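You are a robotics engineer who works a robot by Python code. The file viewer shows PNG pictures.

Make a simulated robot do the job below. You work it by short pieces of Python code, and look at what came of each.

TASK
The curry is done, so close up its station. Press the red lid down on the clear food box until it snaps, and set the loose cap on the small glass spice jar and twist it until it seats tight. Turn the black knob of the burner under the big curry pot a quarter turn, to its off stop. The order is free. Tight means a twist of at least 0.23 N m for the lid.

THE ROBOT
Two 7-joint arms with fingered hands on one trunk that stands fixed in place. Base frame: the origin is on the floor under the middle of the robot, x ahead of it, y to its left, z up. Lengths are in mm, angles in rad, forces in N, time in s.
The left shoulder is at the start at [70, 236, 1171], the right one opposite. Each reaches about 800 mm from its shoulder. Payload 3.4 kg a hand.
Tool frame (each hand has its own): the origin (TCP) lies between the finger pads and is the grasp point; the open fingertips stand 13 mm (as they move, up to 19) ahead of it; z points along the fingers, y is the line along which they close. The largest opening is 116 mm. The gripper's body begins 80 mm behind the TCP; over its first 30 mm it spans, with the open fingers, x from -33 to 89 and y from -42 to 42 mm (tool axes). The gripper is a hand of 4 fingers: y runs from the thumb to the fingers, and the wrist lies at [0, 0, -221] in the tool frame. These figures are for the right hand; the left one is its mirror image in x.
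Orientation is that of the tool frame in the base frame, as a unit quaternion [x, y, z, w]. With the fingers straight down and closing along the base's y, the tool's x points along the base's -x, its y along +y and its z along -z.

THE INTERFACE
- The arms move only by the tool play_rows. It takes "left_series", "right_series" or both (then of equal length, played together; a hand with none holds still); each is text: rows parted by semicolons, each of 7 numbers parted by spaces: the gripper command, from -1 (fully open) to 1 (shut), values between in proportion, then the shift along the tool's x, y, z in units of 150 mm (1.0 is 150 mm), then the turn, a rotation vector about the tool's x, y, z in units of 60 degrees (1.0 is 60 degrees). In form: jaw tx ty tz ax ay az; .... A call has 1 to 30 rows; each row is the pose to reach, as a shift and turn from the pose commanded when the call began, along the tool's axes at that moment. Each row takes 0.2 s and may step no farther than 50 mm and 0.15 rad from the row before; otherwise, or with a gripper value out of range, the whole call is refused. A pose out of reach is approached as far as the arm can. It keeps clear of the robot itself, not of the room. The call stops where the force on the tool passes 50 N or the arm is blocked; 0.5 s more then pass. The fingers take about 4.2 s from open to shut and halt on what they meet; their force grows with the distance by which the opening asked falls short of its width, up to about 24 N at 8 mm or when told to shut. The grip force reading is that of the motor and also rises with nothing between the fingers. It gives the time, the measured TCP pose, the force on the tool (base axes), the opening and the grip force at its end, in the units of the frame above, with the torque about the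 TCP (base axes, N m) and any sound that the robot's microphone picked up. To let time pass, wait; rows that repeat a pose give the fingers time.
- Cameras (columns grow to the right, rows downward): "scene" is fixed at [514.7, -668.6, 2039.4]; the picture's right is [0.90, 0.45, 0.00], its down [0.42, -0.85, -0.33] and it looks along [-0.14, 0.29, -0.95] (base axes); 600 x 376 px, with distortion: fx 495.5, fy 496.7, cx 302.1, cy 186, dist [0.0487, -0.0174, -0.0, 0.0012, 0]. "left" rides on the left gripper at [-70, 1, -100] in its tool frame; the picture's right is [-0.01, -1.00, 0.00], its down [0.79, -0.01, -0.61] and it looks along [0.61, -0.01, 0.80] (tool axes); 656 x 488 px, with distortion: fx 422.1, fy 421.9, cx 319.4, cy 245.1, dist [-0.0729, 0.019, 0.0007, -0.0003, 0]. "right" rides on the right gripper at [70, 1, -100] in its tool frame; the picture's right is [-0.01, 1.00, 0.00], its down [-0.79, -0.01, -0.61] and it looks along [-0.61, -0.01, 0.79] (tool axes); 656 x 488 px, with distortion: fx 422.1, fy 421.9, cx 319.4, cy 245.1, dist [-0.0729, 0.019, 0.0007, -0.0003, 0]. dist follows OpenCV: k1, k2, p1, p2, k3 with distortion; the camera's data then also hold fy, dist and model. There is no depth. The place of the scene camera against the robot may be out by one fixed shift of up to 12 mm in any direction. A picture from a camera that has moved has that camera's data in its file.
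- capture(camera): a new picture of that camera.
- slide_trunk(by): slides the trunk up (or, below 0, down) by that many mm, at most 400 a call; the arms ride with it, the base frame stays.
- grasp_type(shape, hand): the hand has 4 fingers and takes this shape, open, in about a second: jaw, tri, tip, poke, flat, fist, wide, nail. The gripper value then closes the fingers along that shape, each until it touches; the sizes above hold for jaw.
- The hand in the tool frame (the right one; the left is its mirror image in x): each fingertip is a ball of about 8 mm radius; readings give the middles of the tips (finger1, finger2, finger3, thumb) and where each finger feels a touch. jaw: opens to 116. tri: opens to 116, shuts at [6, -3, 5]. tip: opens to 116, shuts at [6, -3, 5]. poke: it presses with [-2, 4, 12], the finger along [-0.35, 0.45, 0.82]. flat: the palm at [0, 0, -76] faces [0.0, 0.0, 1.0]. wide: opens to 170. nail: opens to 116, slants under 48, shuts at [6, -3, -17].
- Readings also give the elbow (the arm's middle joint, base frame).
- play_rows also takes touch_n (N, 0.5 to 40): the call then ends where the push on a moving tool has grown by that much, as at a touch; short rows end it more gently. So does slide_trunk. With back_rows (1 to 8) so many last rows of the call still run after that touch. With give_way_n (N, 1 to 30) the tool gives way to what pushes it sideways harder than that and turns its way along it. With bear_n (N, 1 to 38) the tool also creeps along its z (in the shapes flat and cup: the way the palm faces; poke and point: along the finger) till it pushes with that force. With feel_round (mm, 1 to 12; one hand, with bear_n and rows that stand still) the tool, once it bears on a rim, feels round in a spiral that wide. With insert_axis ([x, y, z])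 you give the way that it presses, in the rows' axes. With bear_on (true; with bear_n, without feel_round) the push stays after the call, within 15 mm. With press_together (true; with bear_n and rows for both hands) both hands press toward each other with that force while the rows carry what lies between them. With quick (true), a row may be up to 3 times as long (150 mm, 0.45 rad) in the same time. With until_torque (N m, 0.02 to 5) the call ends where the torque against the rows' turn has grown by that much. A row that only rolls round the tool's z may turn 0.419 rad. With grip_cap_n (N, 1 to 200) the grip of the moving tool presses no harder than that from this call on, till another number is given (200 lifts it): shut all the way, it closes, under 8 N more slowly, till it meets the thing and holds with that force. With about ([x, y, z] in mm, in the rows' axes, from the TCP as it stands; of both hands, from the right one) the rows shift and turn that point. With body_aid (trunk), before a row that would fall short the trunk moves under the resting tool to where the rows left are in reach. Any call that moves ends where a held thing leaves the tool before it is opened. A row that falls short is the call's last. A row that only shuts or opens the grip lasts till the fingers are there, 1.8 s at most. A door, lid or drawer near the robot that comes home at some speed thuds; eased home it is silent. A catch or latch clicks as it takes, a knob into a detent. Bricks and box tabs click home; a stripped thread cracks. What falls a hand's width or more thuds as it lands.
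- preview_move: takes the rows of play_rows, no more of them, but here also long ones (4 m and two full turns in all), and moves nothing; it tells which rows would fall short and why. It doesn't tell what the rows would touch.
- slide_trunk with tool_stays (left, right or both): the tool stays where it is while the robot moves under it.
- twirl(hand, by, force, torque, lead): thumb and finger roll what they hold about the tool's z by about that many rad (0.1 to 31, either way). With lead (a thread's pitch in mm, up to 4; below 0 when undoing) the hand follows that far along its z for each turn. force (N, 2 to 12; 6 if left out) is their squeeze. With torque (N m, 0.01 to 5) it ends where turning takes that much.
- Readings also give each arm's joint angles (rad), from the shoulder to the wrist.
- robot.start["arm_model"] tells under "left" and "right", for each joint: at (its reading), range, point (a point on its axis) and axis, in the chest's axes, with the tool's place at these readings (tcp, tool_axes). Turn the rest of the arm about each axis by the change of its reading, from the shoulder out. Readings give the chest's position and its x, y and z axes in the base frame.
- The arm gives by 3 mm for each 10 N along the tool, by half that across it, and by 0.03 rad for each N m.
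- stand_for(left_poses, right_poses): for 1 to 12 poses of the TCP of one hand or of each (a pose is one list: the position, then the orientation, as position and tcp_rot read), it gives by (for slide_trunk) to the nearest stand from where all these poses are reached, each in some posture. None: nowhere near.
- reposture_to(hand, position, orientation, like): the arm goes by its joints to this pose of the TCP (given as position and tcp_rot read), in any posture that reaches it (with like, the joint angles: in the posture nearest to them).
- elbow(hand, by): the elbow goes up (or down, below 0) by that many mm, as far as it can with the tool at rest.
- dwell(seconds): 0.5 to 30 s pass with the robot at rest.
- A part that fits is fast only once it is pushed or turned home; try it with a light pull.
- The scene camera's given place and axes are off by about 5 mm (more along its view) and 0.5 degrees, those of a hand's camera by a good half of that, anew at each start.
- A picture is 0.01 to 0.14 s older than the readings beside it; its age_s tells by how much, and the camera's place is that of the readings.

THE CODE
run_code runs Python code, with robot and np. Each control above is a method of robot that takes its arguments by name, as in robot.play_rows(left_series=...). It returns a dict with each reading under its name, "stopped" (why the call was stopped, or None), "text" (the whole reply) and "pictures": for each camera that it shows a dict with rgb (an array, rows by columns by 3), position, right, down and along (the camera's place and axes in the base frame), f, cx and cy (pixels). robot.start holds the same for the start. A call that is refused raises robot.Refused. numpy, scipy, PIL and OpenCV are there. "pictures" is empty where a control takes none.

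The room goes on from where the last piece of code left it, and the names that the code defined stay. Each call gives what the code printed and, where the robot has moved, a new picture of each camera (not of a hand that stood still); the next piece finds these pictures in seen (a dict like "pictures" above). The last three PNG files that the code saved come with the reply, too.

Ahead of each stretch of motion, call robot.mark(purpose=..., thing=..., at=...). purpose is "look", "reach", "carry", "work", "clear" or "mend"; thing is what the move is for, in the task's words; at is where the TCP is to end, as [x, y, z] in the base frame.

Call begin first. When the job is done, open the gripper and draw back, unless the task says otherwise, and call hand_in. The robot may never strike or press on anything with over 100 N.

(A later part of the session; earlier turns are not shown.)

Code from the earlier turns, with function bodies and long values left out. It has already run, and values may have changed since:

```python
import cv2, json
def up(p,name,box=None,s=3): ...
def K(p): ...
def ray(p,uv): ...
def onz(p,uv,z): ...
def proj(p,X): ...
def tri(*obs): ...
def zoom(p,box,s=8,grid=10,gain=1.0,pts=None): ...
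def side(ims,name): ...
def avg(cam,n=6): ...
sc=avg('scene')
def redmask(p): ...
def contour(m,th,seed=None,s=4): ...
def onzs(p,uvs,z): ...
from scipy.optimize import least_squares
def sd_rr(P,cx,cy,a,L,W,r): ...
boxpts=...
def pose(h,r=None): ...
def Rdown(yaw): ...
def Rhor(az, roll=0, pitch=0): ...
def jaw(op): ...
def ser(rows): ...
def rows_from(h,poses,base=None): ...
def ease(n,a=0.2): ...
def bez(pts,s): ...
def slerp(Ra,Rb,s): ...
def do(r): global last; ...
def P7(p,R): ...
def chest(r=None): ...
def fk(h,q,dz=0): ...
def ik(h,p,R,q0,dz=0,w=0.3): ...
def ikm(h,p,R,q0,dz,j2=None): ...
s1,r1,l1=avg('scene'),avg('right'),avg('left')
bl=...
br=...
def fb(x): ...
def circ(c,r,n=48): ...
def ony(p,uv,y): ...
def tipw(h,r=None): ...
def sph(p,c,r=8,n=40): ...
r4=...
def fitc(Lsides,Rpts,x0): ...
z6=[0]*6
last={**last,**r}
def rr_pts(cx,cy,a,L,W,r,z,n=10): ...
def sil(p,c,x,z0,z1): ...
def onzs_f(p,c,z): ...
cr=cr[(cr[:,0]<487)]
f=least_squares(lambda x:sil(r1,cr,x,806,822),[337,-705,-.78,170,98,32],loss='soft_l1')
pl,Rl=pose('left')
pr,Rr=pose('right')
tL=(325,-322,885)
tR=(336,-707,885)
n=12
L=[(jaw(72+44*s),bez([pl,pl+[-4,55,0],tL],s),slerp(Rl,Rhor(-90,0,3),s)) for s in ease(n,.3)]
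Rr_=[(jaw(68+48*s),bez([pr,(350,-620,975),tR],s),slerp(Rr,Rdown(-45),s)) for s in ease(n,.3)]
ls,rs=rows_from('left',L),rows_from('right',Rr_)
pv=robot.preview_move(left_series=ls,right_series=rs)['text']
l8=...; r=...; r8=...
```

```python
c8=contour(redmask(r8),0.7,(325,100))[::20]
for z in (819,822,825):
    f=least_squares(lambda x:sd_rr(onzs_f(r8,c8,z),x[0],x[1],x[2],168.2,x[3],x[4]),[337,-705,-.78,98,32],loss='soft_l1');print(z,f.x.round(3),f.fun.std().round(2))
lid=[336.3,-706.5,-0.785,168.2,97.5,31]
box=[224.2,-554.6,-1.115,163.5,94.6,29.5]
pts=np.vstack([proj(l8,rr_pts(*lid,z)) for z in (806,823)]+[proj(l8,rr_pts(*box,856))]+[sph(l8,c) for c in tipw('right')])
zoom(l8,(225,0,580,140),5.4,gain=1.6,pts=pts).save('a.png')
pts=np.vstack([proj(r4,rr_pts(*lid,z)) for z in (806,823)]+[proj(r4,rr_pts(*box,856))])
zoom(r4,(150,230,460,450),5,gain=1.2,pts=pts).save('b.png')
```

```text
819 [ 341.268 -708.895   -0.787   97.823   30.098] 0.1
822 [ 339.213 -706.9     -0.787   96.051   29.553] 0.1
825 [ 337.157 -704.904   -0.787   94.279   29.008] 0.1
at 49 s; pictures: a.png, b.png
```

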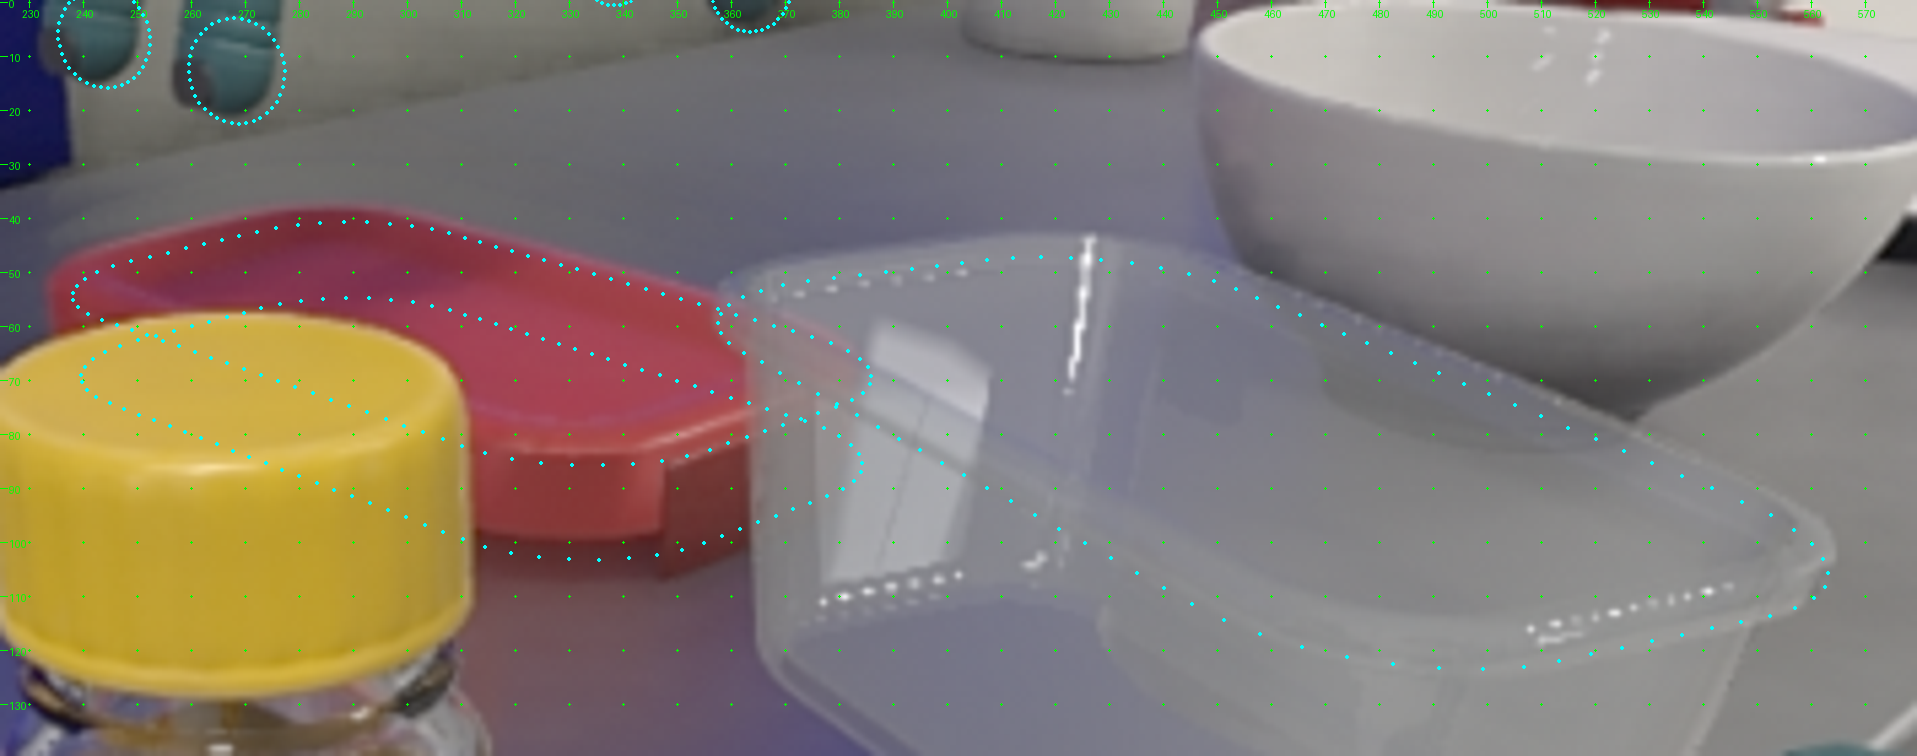

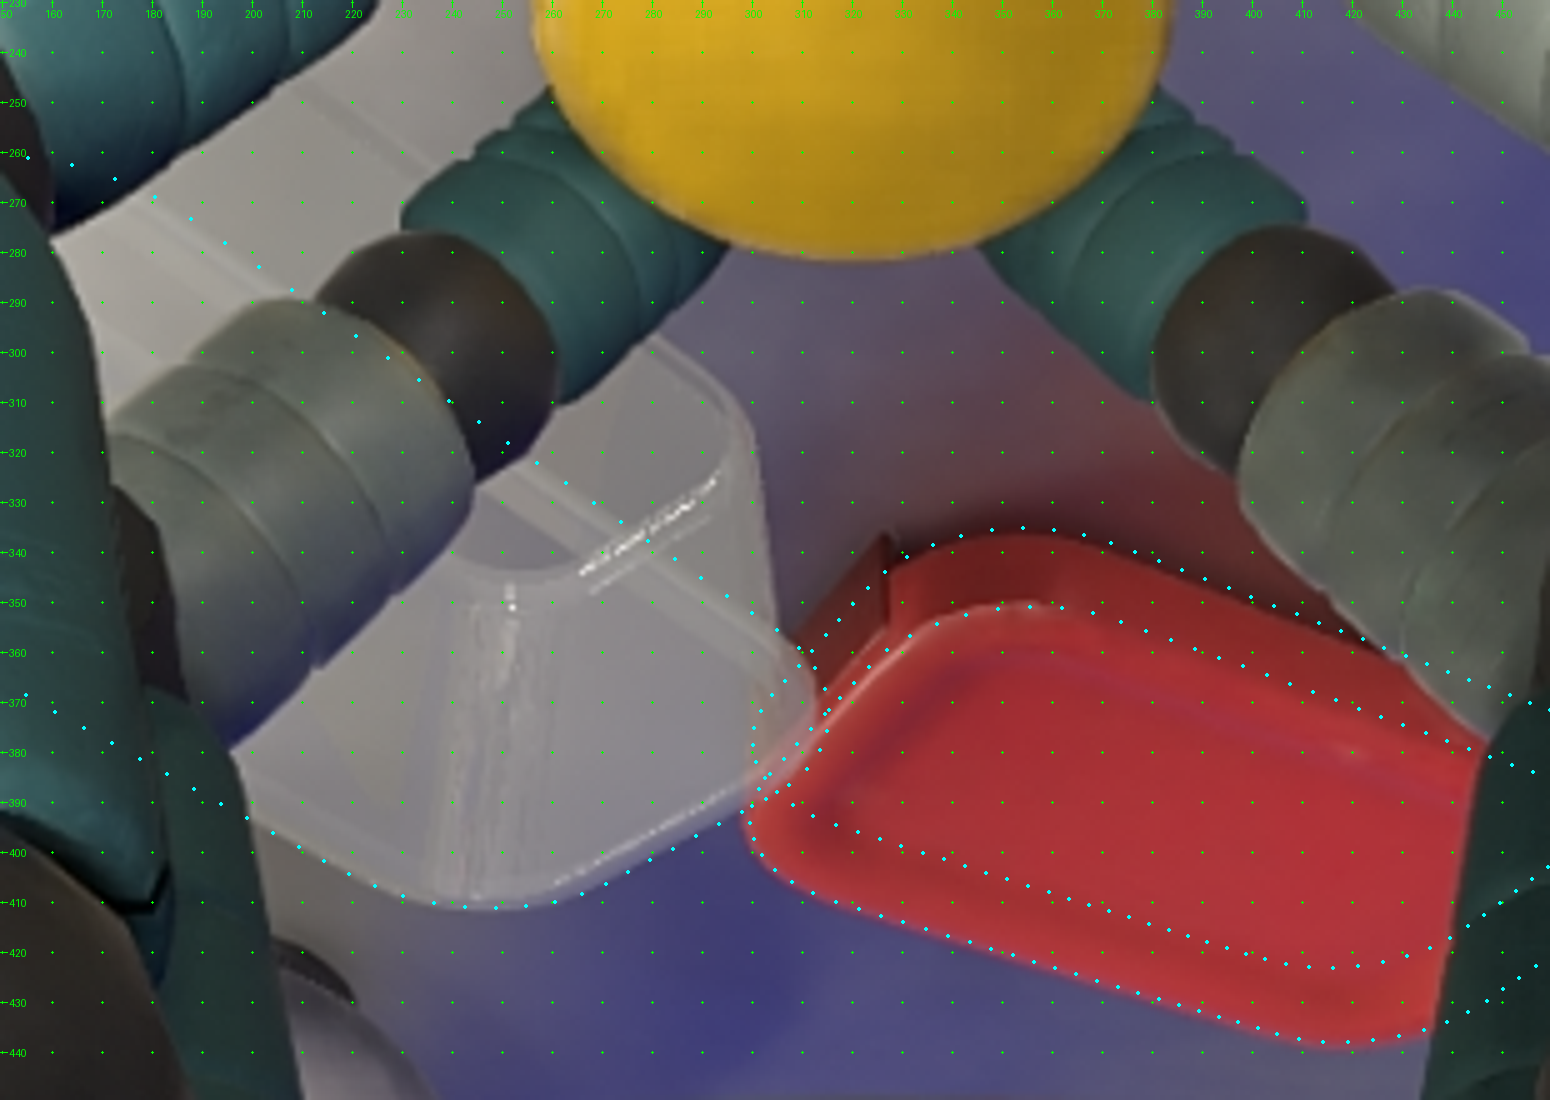

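```python
pr,Rr=pose('right')
tR=np.array([338.7,-706.5,821])
Rr_=[(jaw(116-6*s),bez([pr,tR+[0,0,25],tR],s),slerp(Rr,Rdown(-45),s)) for s in ease(6,.35)]+[(jaw(110),tR,Rdown(-45)),(1,tR,Rdown(-45))]
robot.mark(purpose='reach',thing='red lid',at=tR.tolist())
r=do(robot.play_rows(right_series=rows_from('right',Rr_)))
r9,l9=avg('right'),avg('left')
zoom(l9,(200,0,450,140),6,gain=1.6).save('a.png')
```

```text
time_s: 50.9
left_position: [323.8, -323.2, 885.7]
left_tcp_rot: [0.51, 0.513, -0.487, 0.489]
left_wrist_force: [0.3, -0.2, 0.8]
left_mean force: [-0.34, -0.05, -0.05]
left_ft_torque: [0.02, -0.01, -0.01]
left_opening: 116.2
left_finger_force: 0.0
left_shape: jaw
left_fingertips: [[-18.7, 66.1, 5.1], [18.7, 65.1, 5.3], [19.0, -66.1, 5.1], [-19.8, -65.6, 5.0]]
left_joint angles: [1.258, -0.016, -1.492, 1.707, -2.529, 0.208, -0.918]
left_elbow: [327.1, 202.9, 868.1]
right_position: [338.5, -708.1, 823.3]
right_tcp_rot: [0.385, 0.923, -0.002, -0.001]
right_wrist_force: [-0.3, -1.0, 0.9]
right_mean force: [0.12, -0.03, 0.23]
right_ft_torque: [-0.02, -0.02, 0.0]
right_opening: 101.2
right_finger_force: 23.6
right_shape: jaw
right_fingertips: [[18.6, 53.1, 7.0], [-19.4, 54.4, 6.4], [-19.9, -53.5, 7.1], [19.2, -54.2, 5.0]]
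right_touch: [[19.3, 48.9, 1.7], [-18.7, 49.6, 1.4], [-19.2, -49.5, 0.6], [19.1, -48.5, 0.8]]
right_joint angles: [-0.222, 1.998, -0.229, 0.881, -0.958, 1.504, 1.651]
right_elbow: [120.1, -485.2, 1050.6]
right joints allow a turn about the tool's z of: [1.396, -4.712]
trunk travel left (down, up): [-458.0, 482.0]
chest position: [1.3, -2.4, 950.7]
chest axes: [[1.0, -0.0001, -0.002], [0.0001, 1.0, 0.0025], [0.002, -0.0025, 1.0]]
at 51 s; pictures: scene, right, a.png
```

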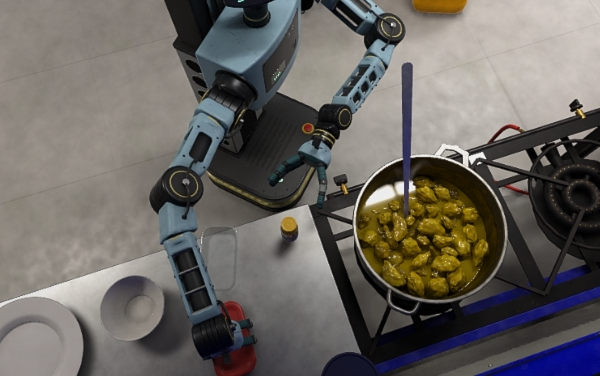

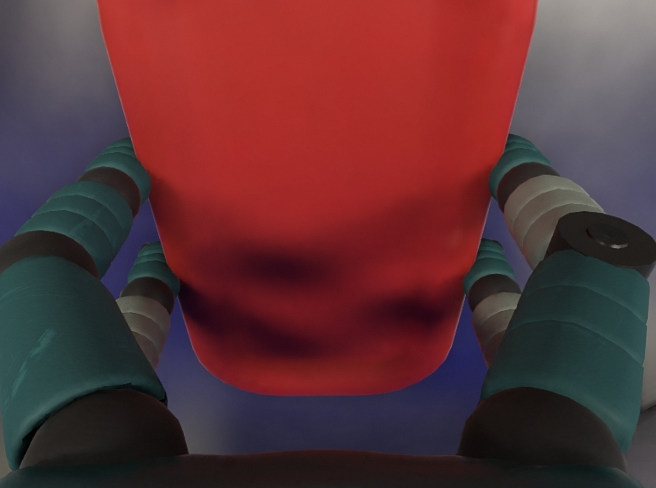

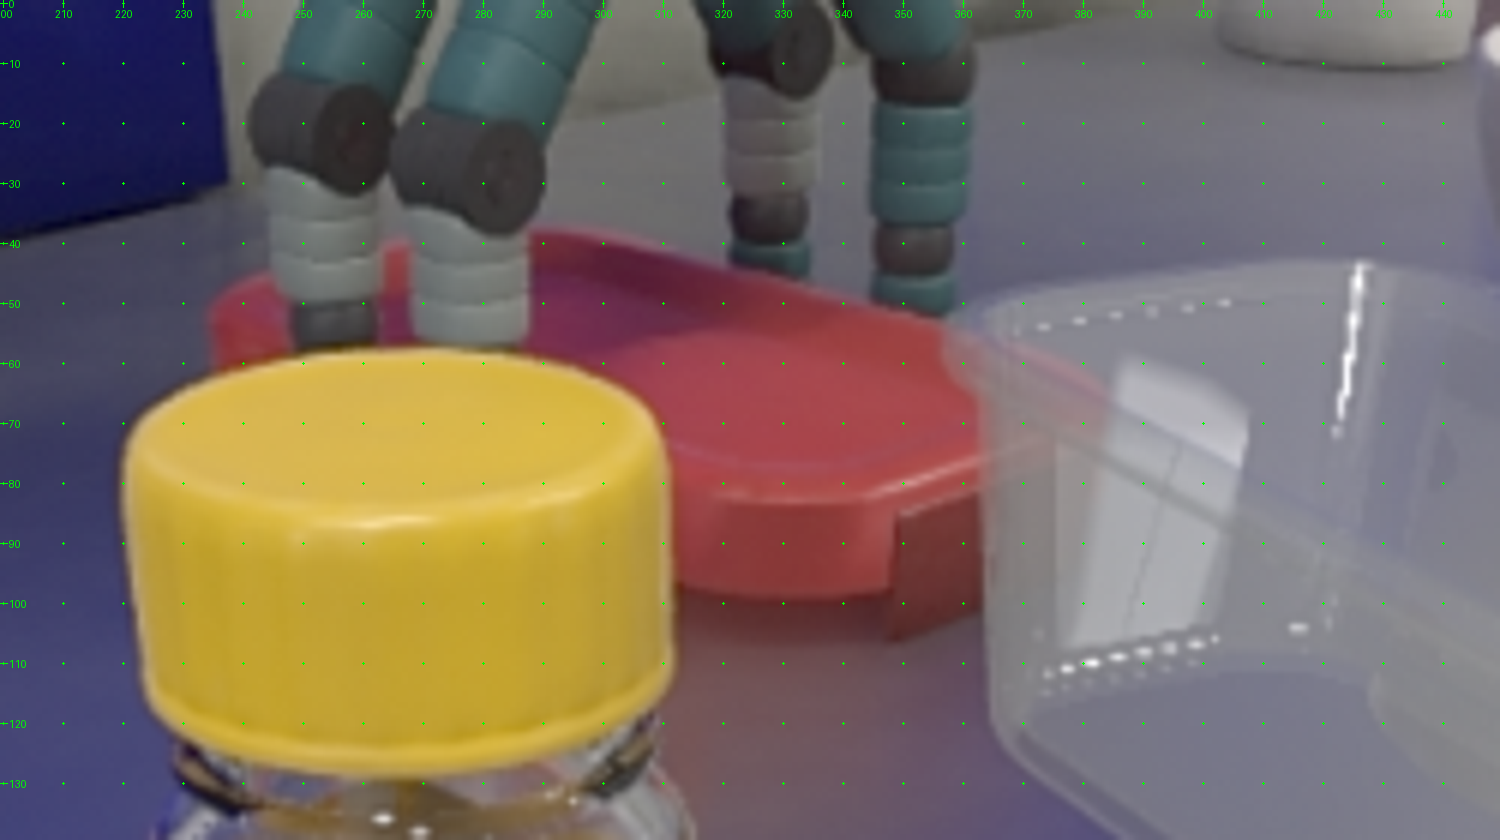

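```python
def toolcam(p,h='right',r=None):
    t,R=pose(h,r); q=dict(p); q['position']=R.inv().apply(np.array(p['position'])-t)
    for k in ('right','down','along'): q[k]=R.inv().apply(np.array(p[k]))
    return q
def lid_in_tool(p):
    q=toolcam(p); c=contour(redmask(p),0.7,(325,100))[::20]
    c=c[(c[:,1]<130)|(c[:,1]>305)]
    for z in (0,1.5,3):
        f=least_squares(lambda x:sd_rr(onzs_f(q,c,z),x[0],x[1],x[2],168.2,x[3],x[4]),[0,0,0,98,30],loss='soft_l1');print(z,f.x.round(3),f.fun.std().round(2))
    print(q['position'])
lid_in_tool(r9)
pr,Rr=pose('right')
tR=np.array([224.5,-554.8,893]);RB=Rdown(-63.9)
ss=ease(13,.3)
path=[bez([pr,pr+[0,0,80],pr+[-5,5,115],tR+[25,-35,15],tR],s) for s in ss]
Rr_=[(1,p,slerp(Rr,RB,max(0,(s-.2)/.8))) for p,s in zip(path,ss)]
print(np.round(path))
rs=rows_from('right',Rr_)
pv=robot.preview_move(right_series=rs)['text'];print(pv)
```

```text
0 [ 2.548  0.787 -0.007 93.259 29.791] 2.75
1.5 [ 0.273  0.78  -0.007 94.729 30.144] 2.8
3 [-1.94   0.774 -0.008 96.206 30.226] 2.86
[ 70.89065419   1.04542818 -99.08396555]
[[ 338. -708.  832.]
 [ 338. -708.  847.]
 [ 337. -706.  867.]
 [ 333. -701.  886.]
 [ 325. -691.  901.]
 [ 314. -676.  909.]
 [ 300. -657.  913.]
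 [ 283. -634.  913.]
 [ 265. -610.  909.]
 [ 247. -586.  904.]
 [ 234. -569.  898.]
 [ 227. -559.  895.]
 [ 224. -555.  893.]]
every row is in reach
right fingertips at the last pose, as now bent (base frame): [[262.0, -512.0, 885.0], [280.0, -546.0, 885.0], [183.0, -593.0, 885.0], [166.0, -559.0, 886.0]]
at 51 s; pictures: scene
```

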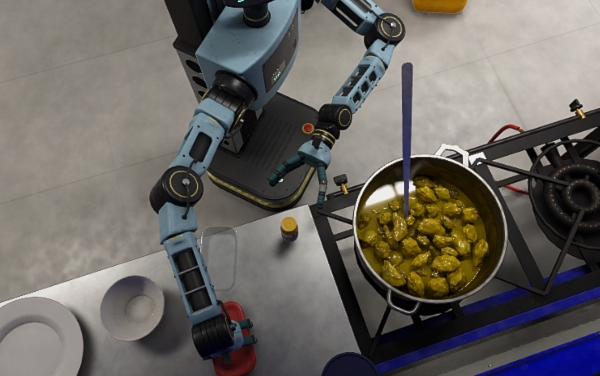

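```python
robot.mark(purpose='carry',thing='red lid',at=tR.tolist())
r=do(robot.play_rows(right_series=rs))
r10,l10,s10=avg('right'),avg('left'),avg('scene')
zoom(l10,(335,0,600,150),7,gain=1.6).save('a.png')
zoom(r10,(0,0,656,488),2.5,gain=1.4,grid=20).save('b.png')
```

```text
time_s: 53.9
left_position: [324.1, -323.1, 885.3]
left_tcp_rot: [0.511, 0.512, -0.488, 0.488]
left_wrist_force: [0.0, -0.3, -0.3]
left_ft_torque: [0.03, -0.01, -0.01]
left_opening: 116.2
left_finger_force: 0.0
left_shape: jaw
left_fingertips: [[-18.7, 66.1, 5.1], [18.7, 65.1, 5.3], [19.0, -66.1, 5.1], [-19.8, -65.6, 5.0]]
left_joint angles: [1.26, -0.017, -1.496, 1.703, -2.527, 0.204, -0.918]
left_elbow: [332.2, 202.7, 869.4]
right_position: [222.1, -552.4, 891.1]
right_tcp_rot: [0.53, 0.848, 0.002, 0.001]
right_wrist_force: [-0.3, -1.2, -0.6]
right_ft_torque: [0.03, -0.03, 0.03]
right_opening: 101.1
right_finger_force: 24.2
right_shape: jaw
right_fingertips: [[18.6, 53.1, 7.0], [-19.4, 54.4, 6.4], [-19.9, -53.5, 7.1], [19.2, -54.2, 5.0]]
right_touch: [[19.1, 48.7, 0.7], [-19.2, 49.4, 1.0], [-19.2, -49.4, 0.7], [19.4, -48.6, 1.6]]
right_joint angles: [0.857, 2.414, -0.824, 1.895, -1.019, 1.593, 2.377]
right_elbow: [-57.4, -434.6, 1092.6]
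right joints allow a turn about the tool's z of: [0.698, -5.411]
trunk travel left (down, up): [-458.0, 482.0]
chest position: [0.8, -1.8, 952.1]
chest axes: [[1.0, 0.0, -0.0012], [0.0, 1.0, 0.0022], [0.0012, -0.0022, 1.0]]
at 54 s; pictures: scene, right, a.png, b.png
```

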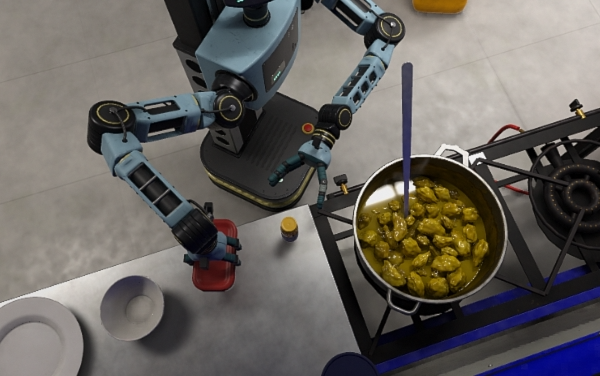

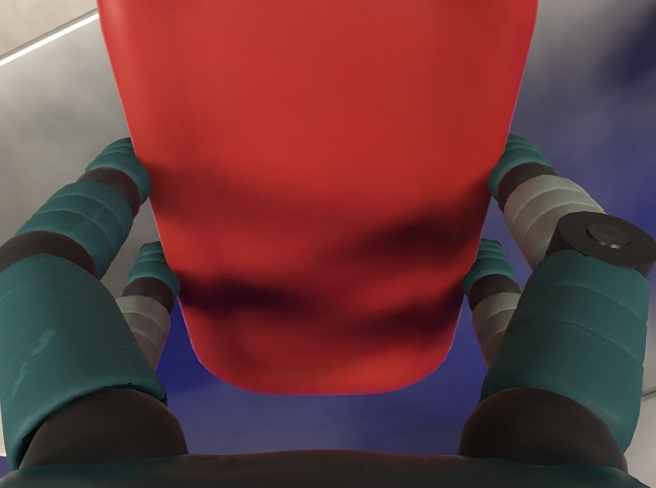

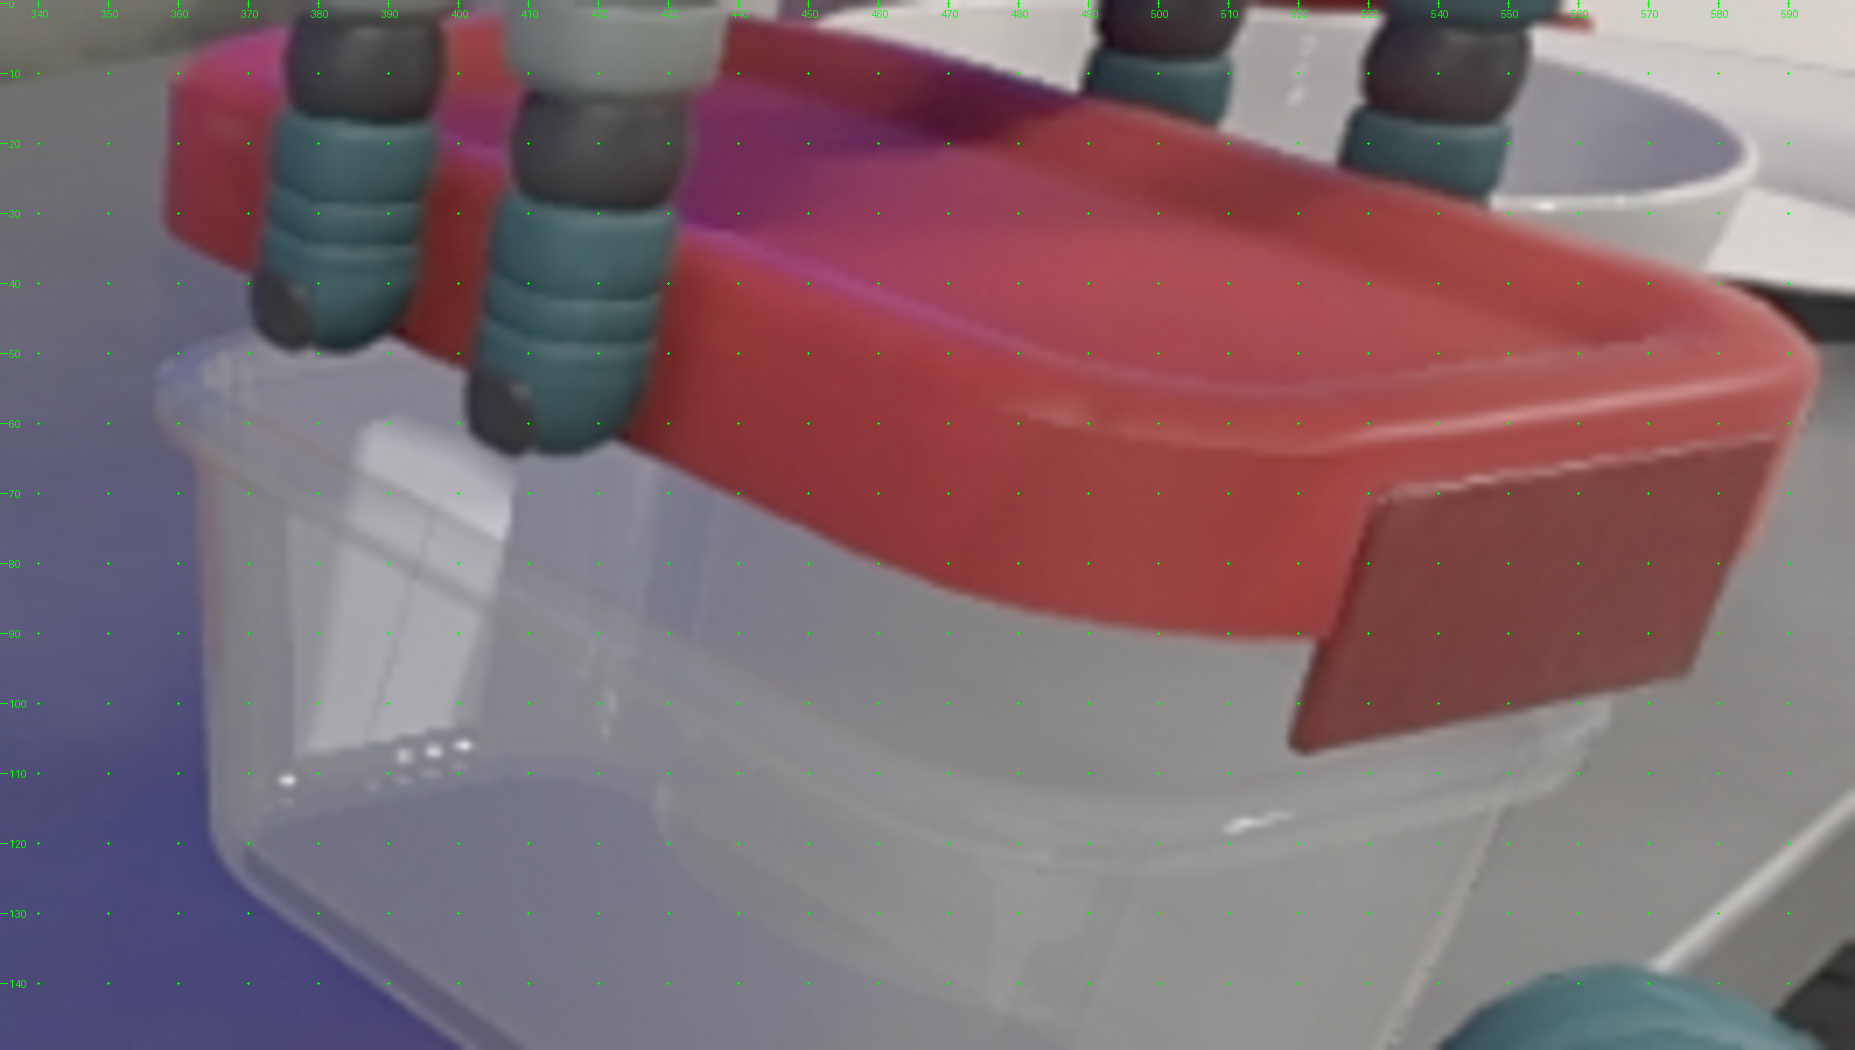

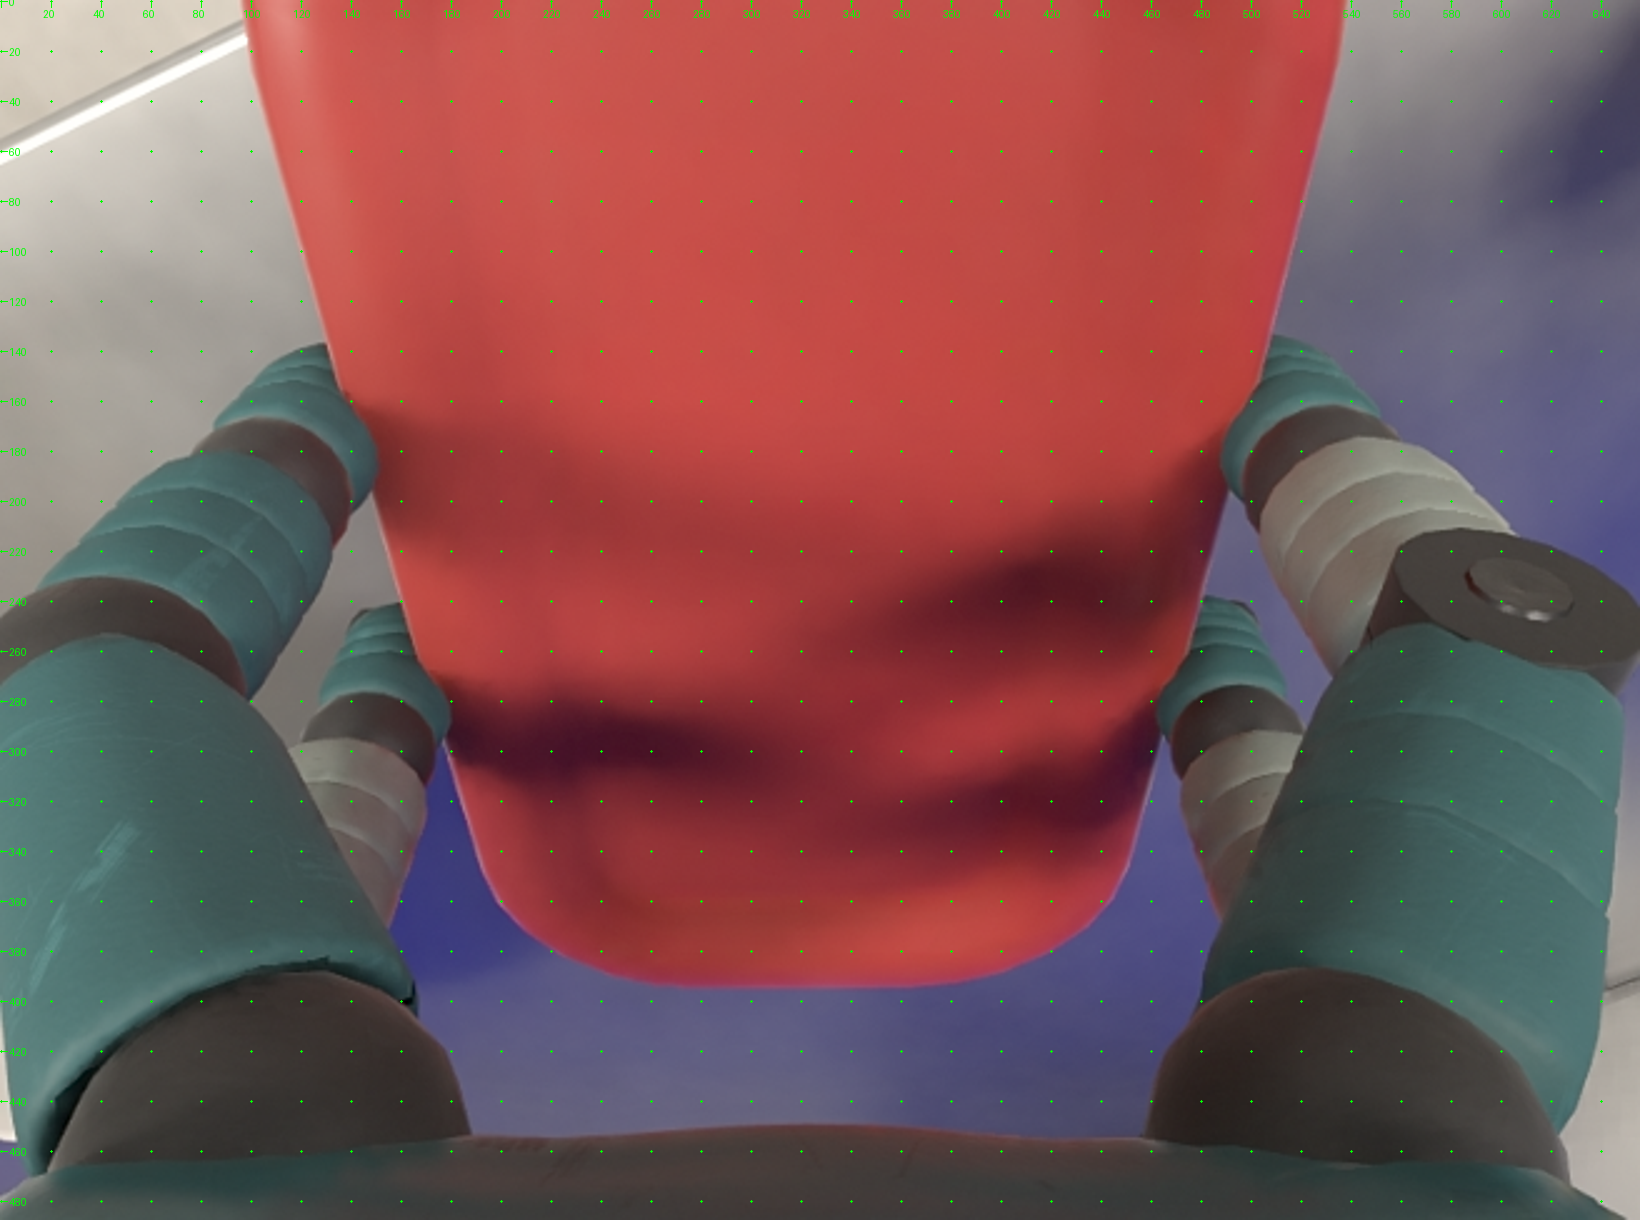

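```python
def zc(p,box,s,lo,hi,pts=None):
    q=dict(p);q['rgb']=((np.asarray(p['rgb'],float)-lo)/(hi-lo)*255).clip(0,255);return zoom(q,box,s,pts=pts)
bl8=[(357,56),(370,49.2),(390,45.7),(417,42.8),(440,45.3),(470,56),(500,68),(530,80),(555,92.5),(564.5,101.5),(495,124.5),(400,85.5),(380,75)]
ll10=[(359,14),(358,31),(365,7),(440,1.8),(460,5.5),(490,13),(520,22),(550,29.3),(580,39),(590,44.5),(594,52),(585.5,77),(520,90.7),(500,89.5),(480,86.5),(460,79.8),(440,71),(425,63.5),(395,49.5),(365,36.5)]
def shifted(p,d): q=dict(p);q['position']=np.array(p['position'])+d;return q
cs=contour(redmask(s10),0.5,(215,275))
cs2=contour(redmask(s10),0.5,(225,228))
cs=np.vstack([cs,cs2]); hull=cv2.convexHull(cs.astype(np.float32))
cs=np.array([c for c in cs if abs(cv2.pointPolygonTest(hull,(float(c[0]),float(c[1])),True))<0.35])
cs=cs[(cs[:,1]>268)|(cs[:,0]>222)][::6]
def F(x):
    b=x[:6];zb=x[6];d=np.r_[x[7:9],0];e=x[9:12];l=[*x[12:15],*x[16:19]];zl=x[15]
    L8=shifted(l8,e)
    return np.r_[sil(l1,bl,b,zb-4,zb),sil(r1,br,b,zb-4,zb),0.7*sil(shifted(sc,d),boxpts,b,zb-4,zb),sil(L8,bl8,b,zb-4,zb),
      sil(L8,ll10,l,zl-16,zl),sil(shifted(s10,d),cs,l,zl-16,zl),e/2,(x[16:19]-[168.2,97.6,30.5])*2]
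f=least_squares(F,[*box,858,-6,2,0,0,0,222,-552,-1.115,890,168.2,97.6,30.5],loss='soft_l1')
x=f.x;print('box',x[:7].round(3),'d',x[7:12].round(1),'lid',x[12:].round(3),f.fun.std())
u=np.array([np.cos(x[2]),np.sin(x[2])]);v=np.array([-u[1],u[0]]);dd=x[:2]-x[12:14];print('box-lid',dd,dd@u,dd@v,np.degrees(x[2]-x[14]))
Sx=shifted(sc,np.r_[x[7:9],0])
side([zc(sc,(188,212,248,300),10,80,150,proj(Sx,rr_pts(*x[:6],x[6]))),zoom(s10,(185,212,248,300),10,pts=np.vstack([proj(Sx,rr_pts(*x[12:15],*x[16:19],z)) for z in (x[15],x[15]-16)]))],'a.png')
L8=shifted(l8,x[9:12])
zoom(l10,(335,0,600,150),7,gain=1.6,pts=np.vstack([proj(L8,rr_pts(*x[12:15],*x[16:19],z)) for z in (x[15],x[15]-16)]+[proj(L8,rr_pts(*x[:6],z)) for z in (x[6],x[6]-4)])).save('b.png')
```

```text
box [ 224.202 -554.148   -1.106  160.882   91.038   26.925  858.29 ] d [-7.7  3.3 -2.  -4.7 -2.8] lid [ 221.07  -551.996   -1.114  892.692  167.196   95.521   30.75 ] 0.9526895069230183
box-lid [ 3.13160543 -2.15220783] 3.3267645098214422 1.8361887197151496 0.4058503786348977
at 54 s; pictures: a.png, b.png
```

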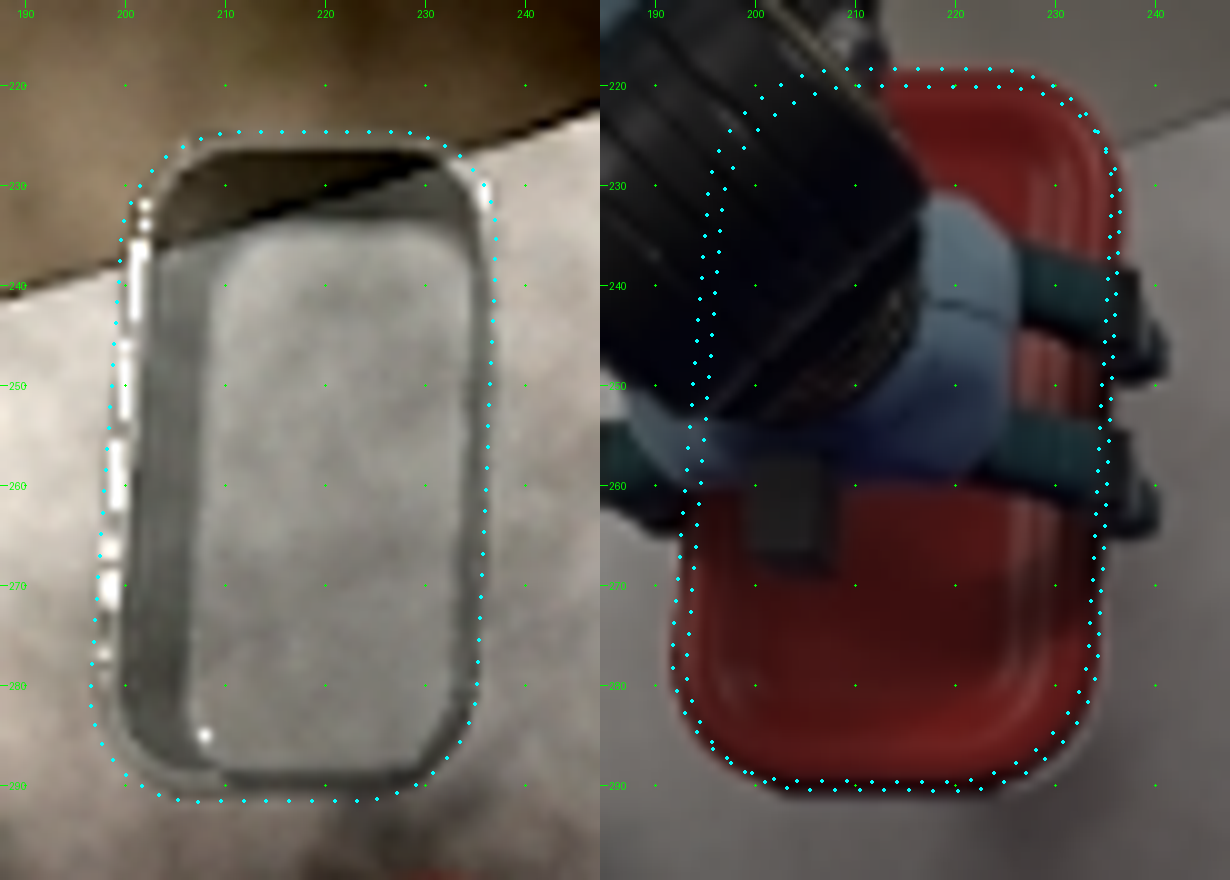

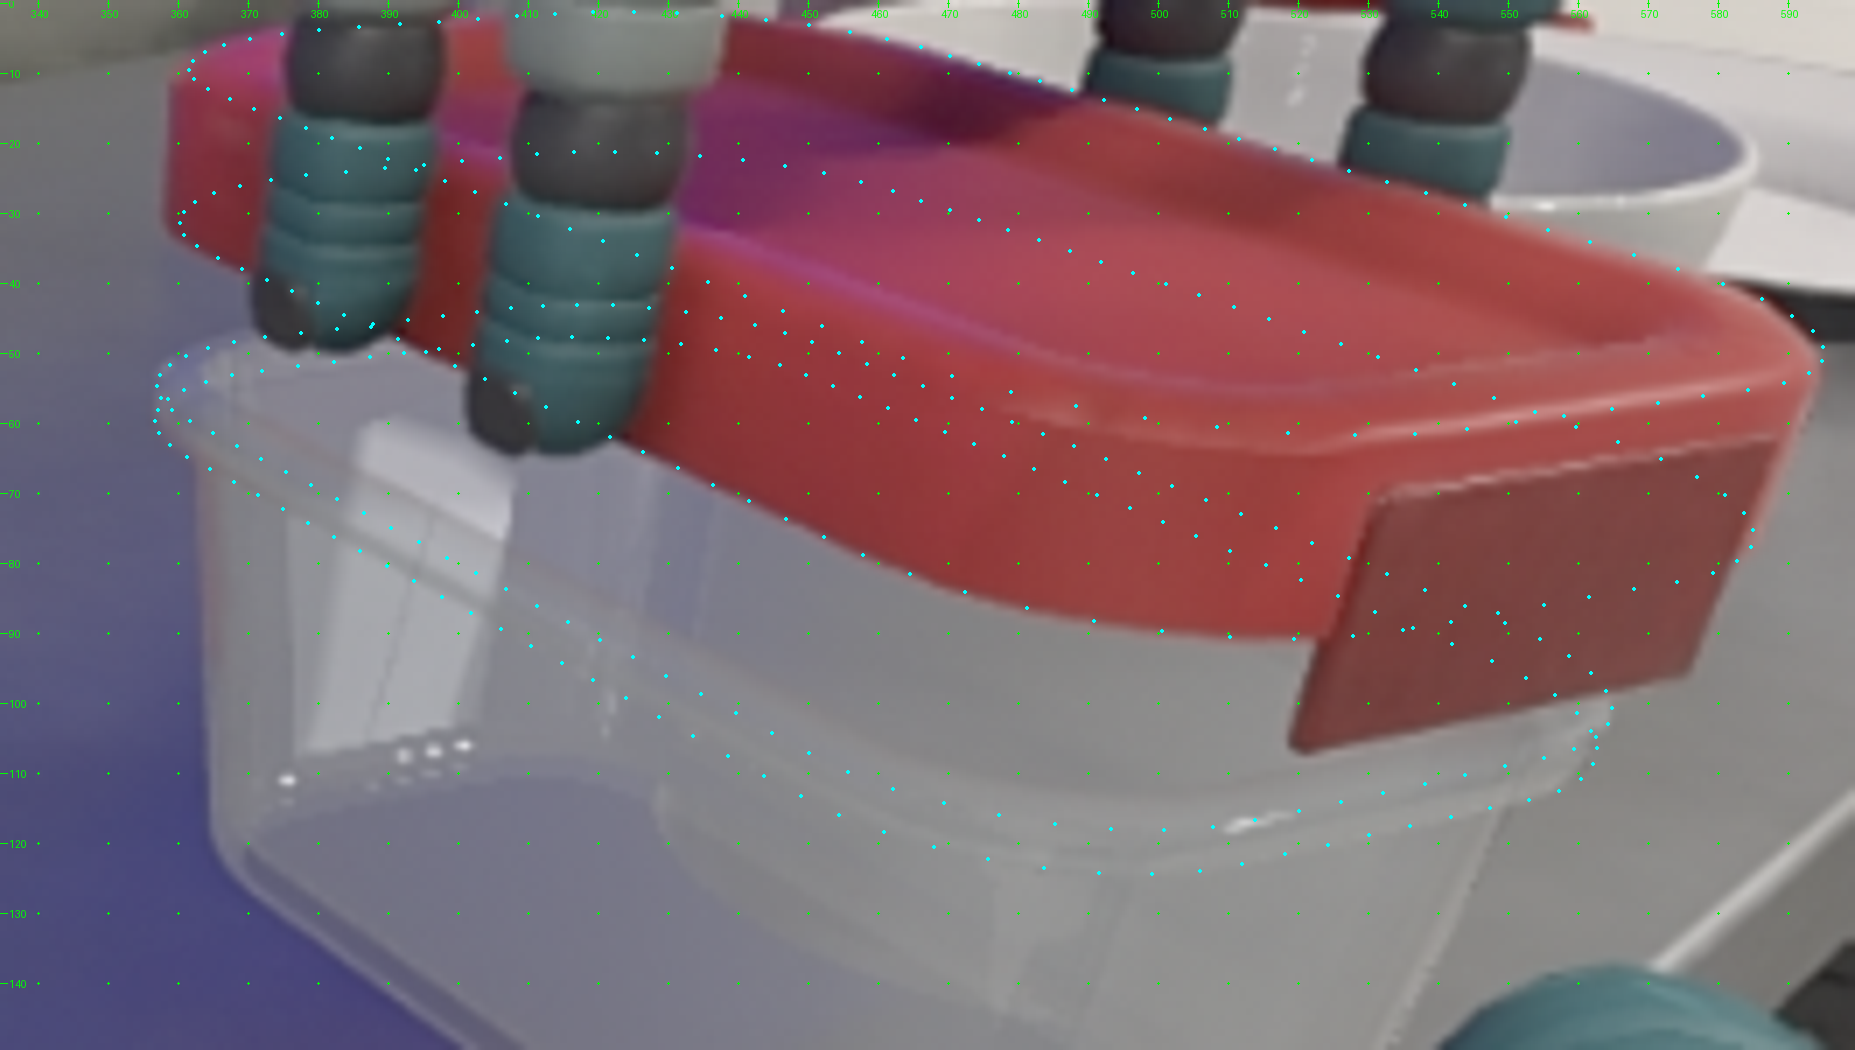

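```python
pr,Rr=pose('right')
tx=pr[:2]+[2.3,-1.6];RB=Rdown(-63.7)
zs=[889,886,883,880,877.5,875,872.5,870,867.5,865,862.5,860,858]
Rr_=[(1,np.r_[bez([pr[:2],tx],min(1,(i+1)/2)),z],slerp(Rr,RB,min(1,(i+1)/2))) for i,z in enumerate(zs)]
robot.mark(purpose='carry',thing='red lid',at=[*map(float,tx),865])
r=do(robot.play_rows(right_series=rows_from('right',Rr_),touch_n=3))
l11=avg('left')
zoom(l11,(335,0,600,200),6,gain=1.6).save('a.png')
```

```text
time_s: 56.2
left_position: [324.0, -323.2, 885.2]
left_tcp_rot: [0.51, 0.514, -0.487, 0.489]
left_wrist_force: [-0.3, 0.2, 0.3]
left_ft_torque: [0.03, -0.02, 0.02]
left_opening: 116.2
left_finger_force: 0.1
left_shape: jaw
left_fingertips: [[-18.7, 66.1, 5.1], [18.7, 65.1, 5.3], [19.0, -66.1, 5.1], [-19.8, -65.6, 5.0]]
left_joint angles: [1.262, -0.017, -1.494, 1.703, -2.525, 0.206, -0.918]
left_elbow: [332.2, 202.7, 869.4]
right_position: [225.9, -554.3, 874.1]
right_tcp_rot: [0.527, 0.85, 0.001, -0.001]
right_wrist_force: [-1.4, -0.4, 0.5]
right_ft_torque: [-0.03, 0.04, -0.04]
right_opening: 100.9
right_finger_force: 23.9
right_shape: jaw
right_fingertips: [[18.6, 53.1, 7.0], [-19.4, 54.4, 6.4], [-19.9, -53.5, 7.1], [19.2, -54.2, 5.0]]
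right_touch: [[19.9, 49.1, 0.7], [-19.0, 48.9, 0.8], [-19.2, -48.9, 2.2], [19.2, -49.4, 1.6]]
right_joint angles: [0.911, 2.36, -0.866, 1.909, -1.08, 1.599, 2.402]
right_elbow: [-61.0, -443.4, 1075.7]
right joints allow a turn about the tool's z of: [0.698, -5.411]
trunk travel left (down, up): [-457.0, 483.0]
chest position: [1.8, -2.2, 950.0]
chest axes: [[1.0, -0.0001, -0.0013], [0.0001, 1.0, 0.002], [0.0013, -0.002, 1.0]]
stopped in row 9 (right hand): the force on the tool changed by as much as was asked; the commanded pose now lies on the row's line, as far along as the tool got
at 56 s; pictures: scene, right, a.png
```

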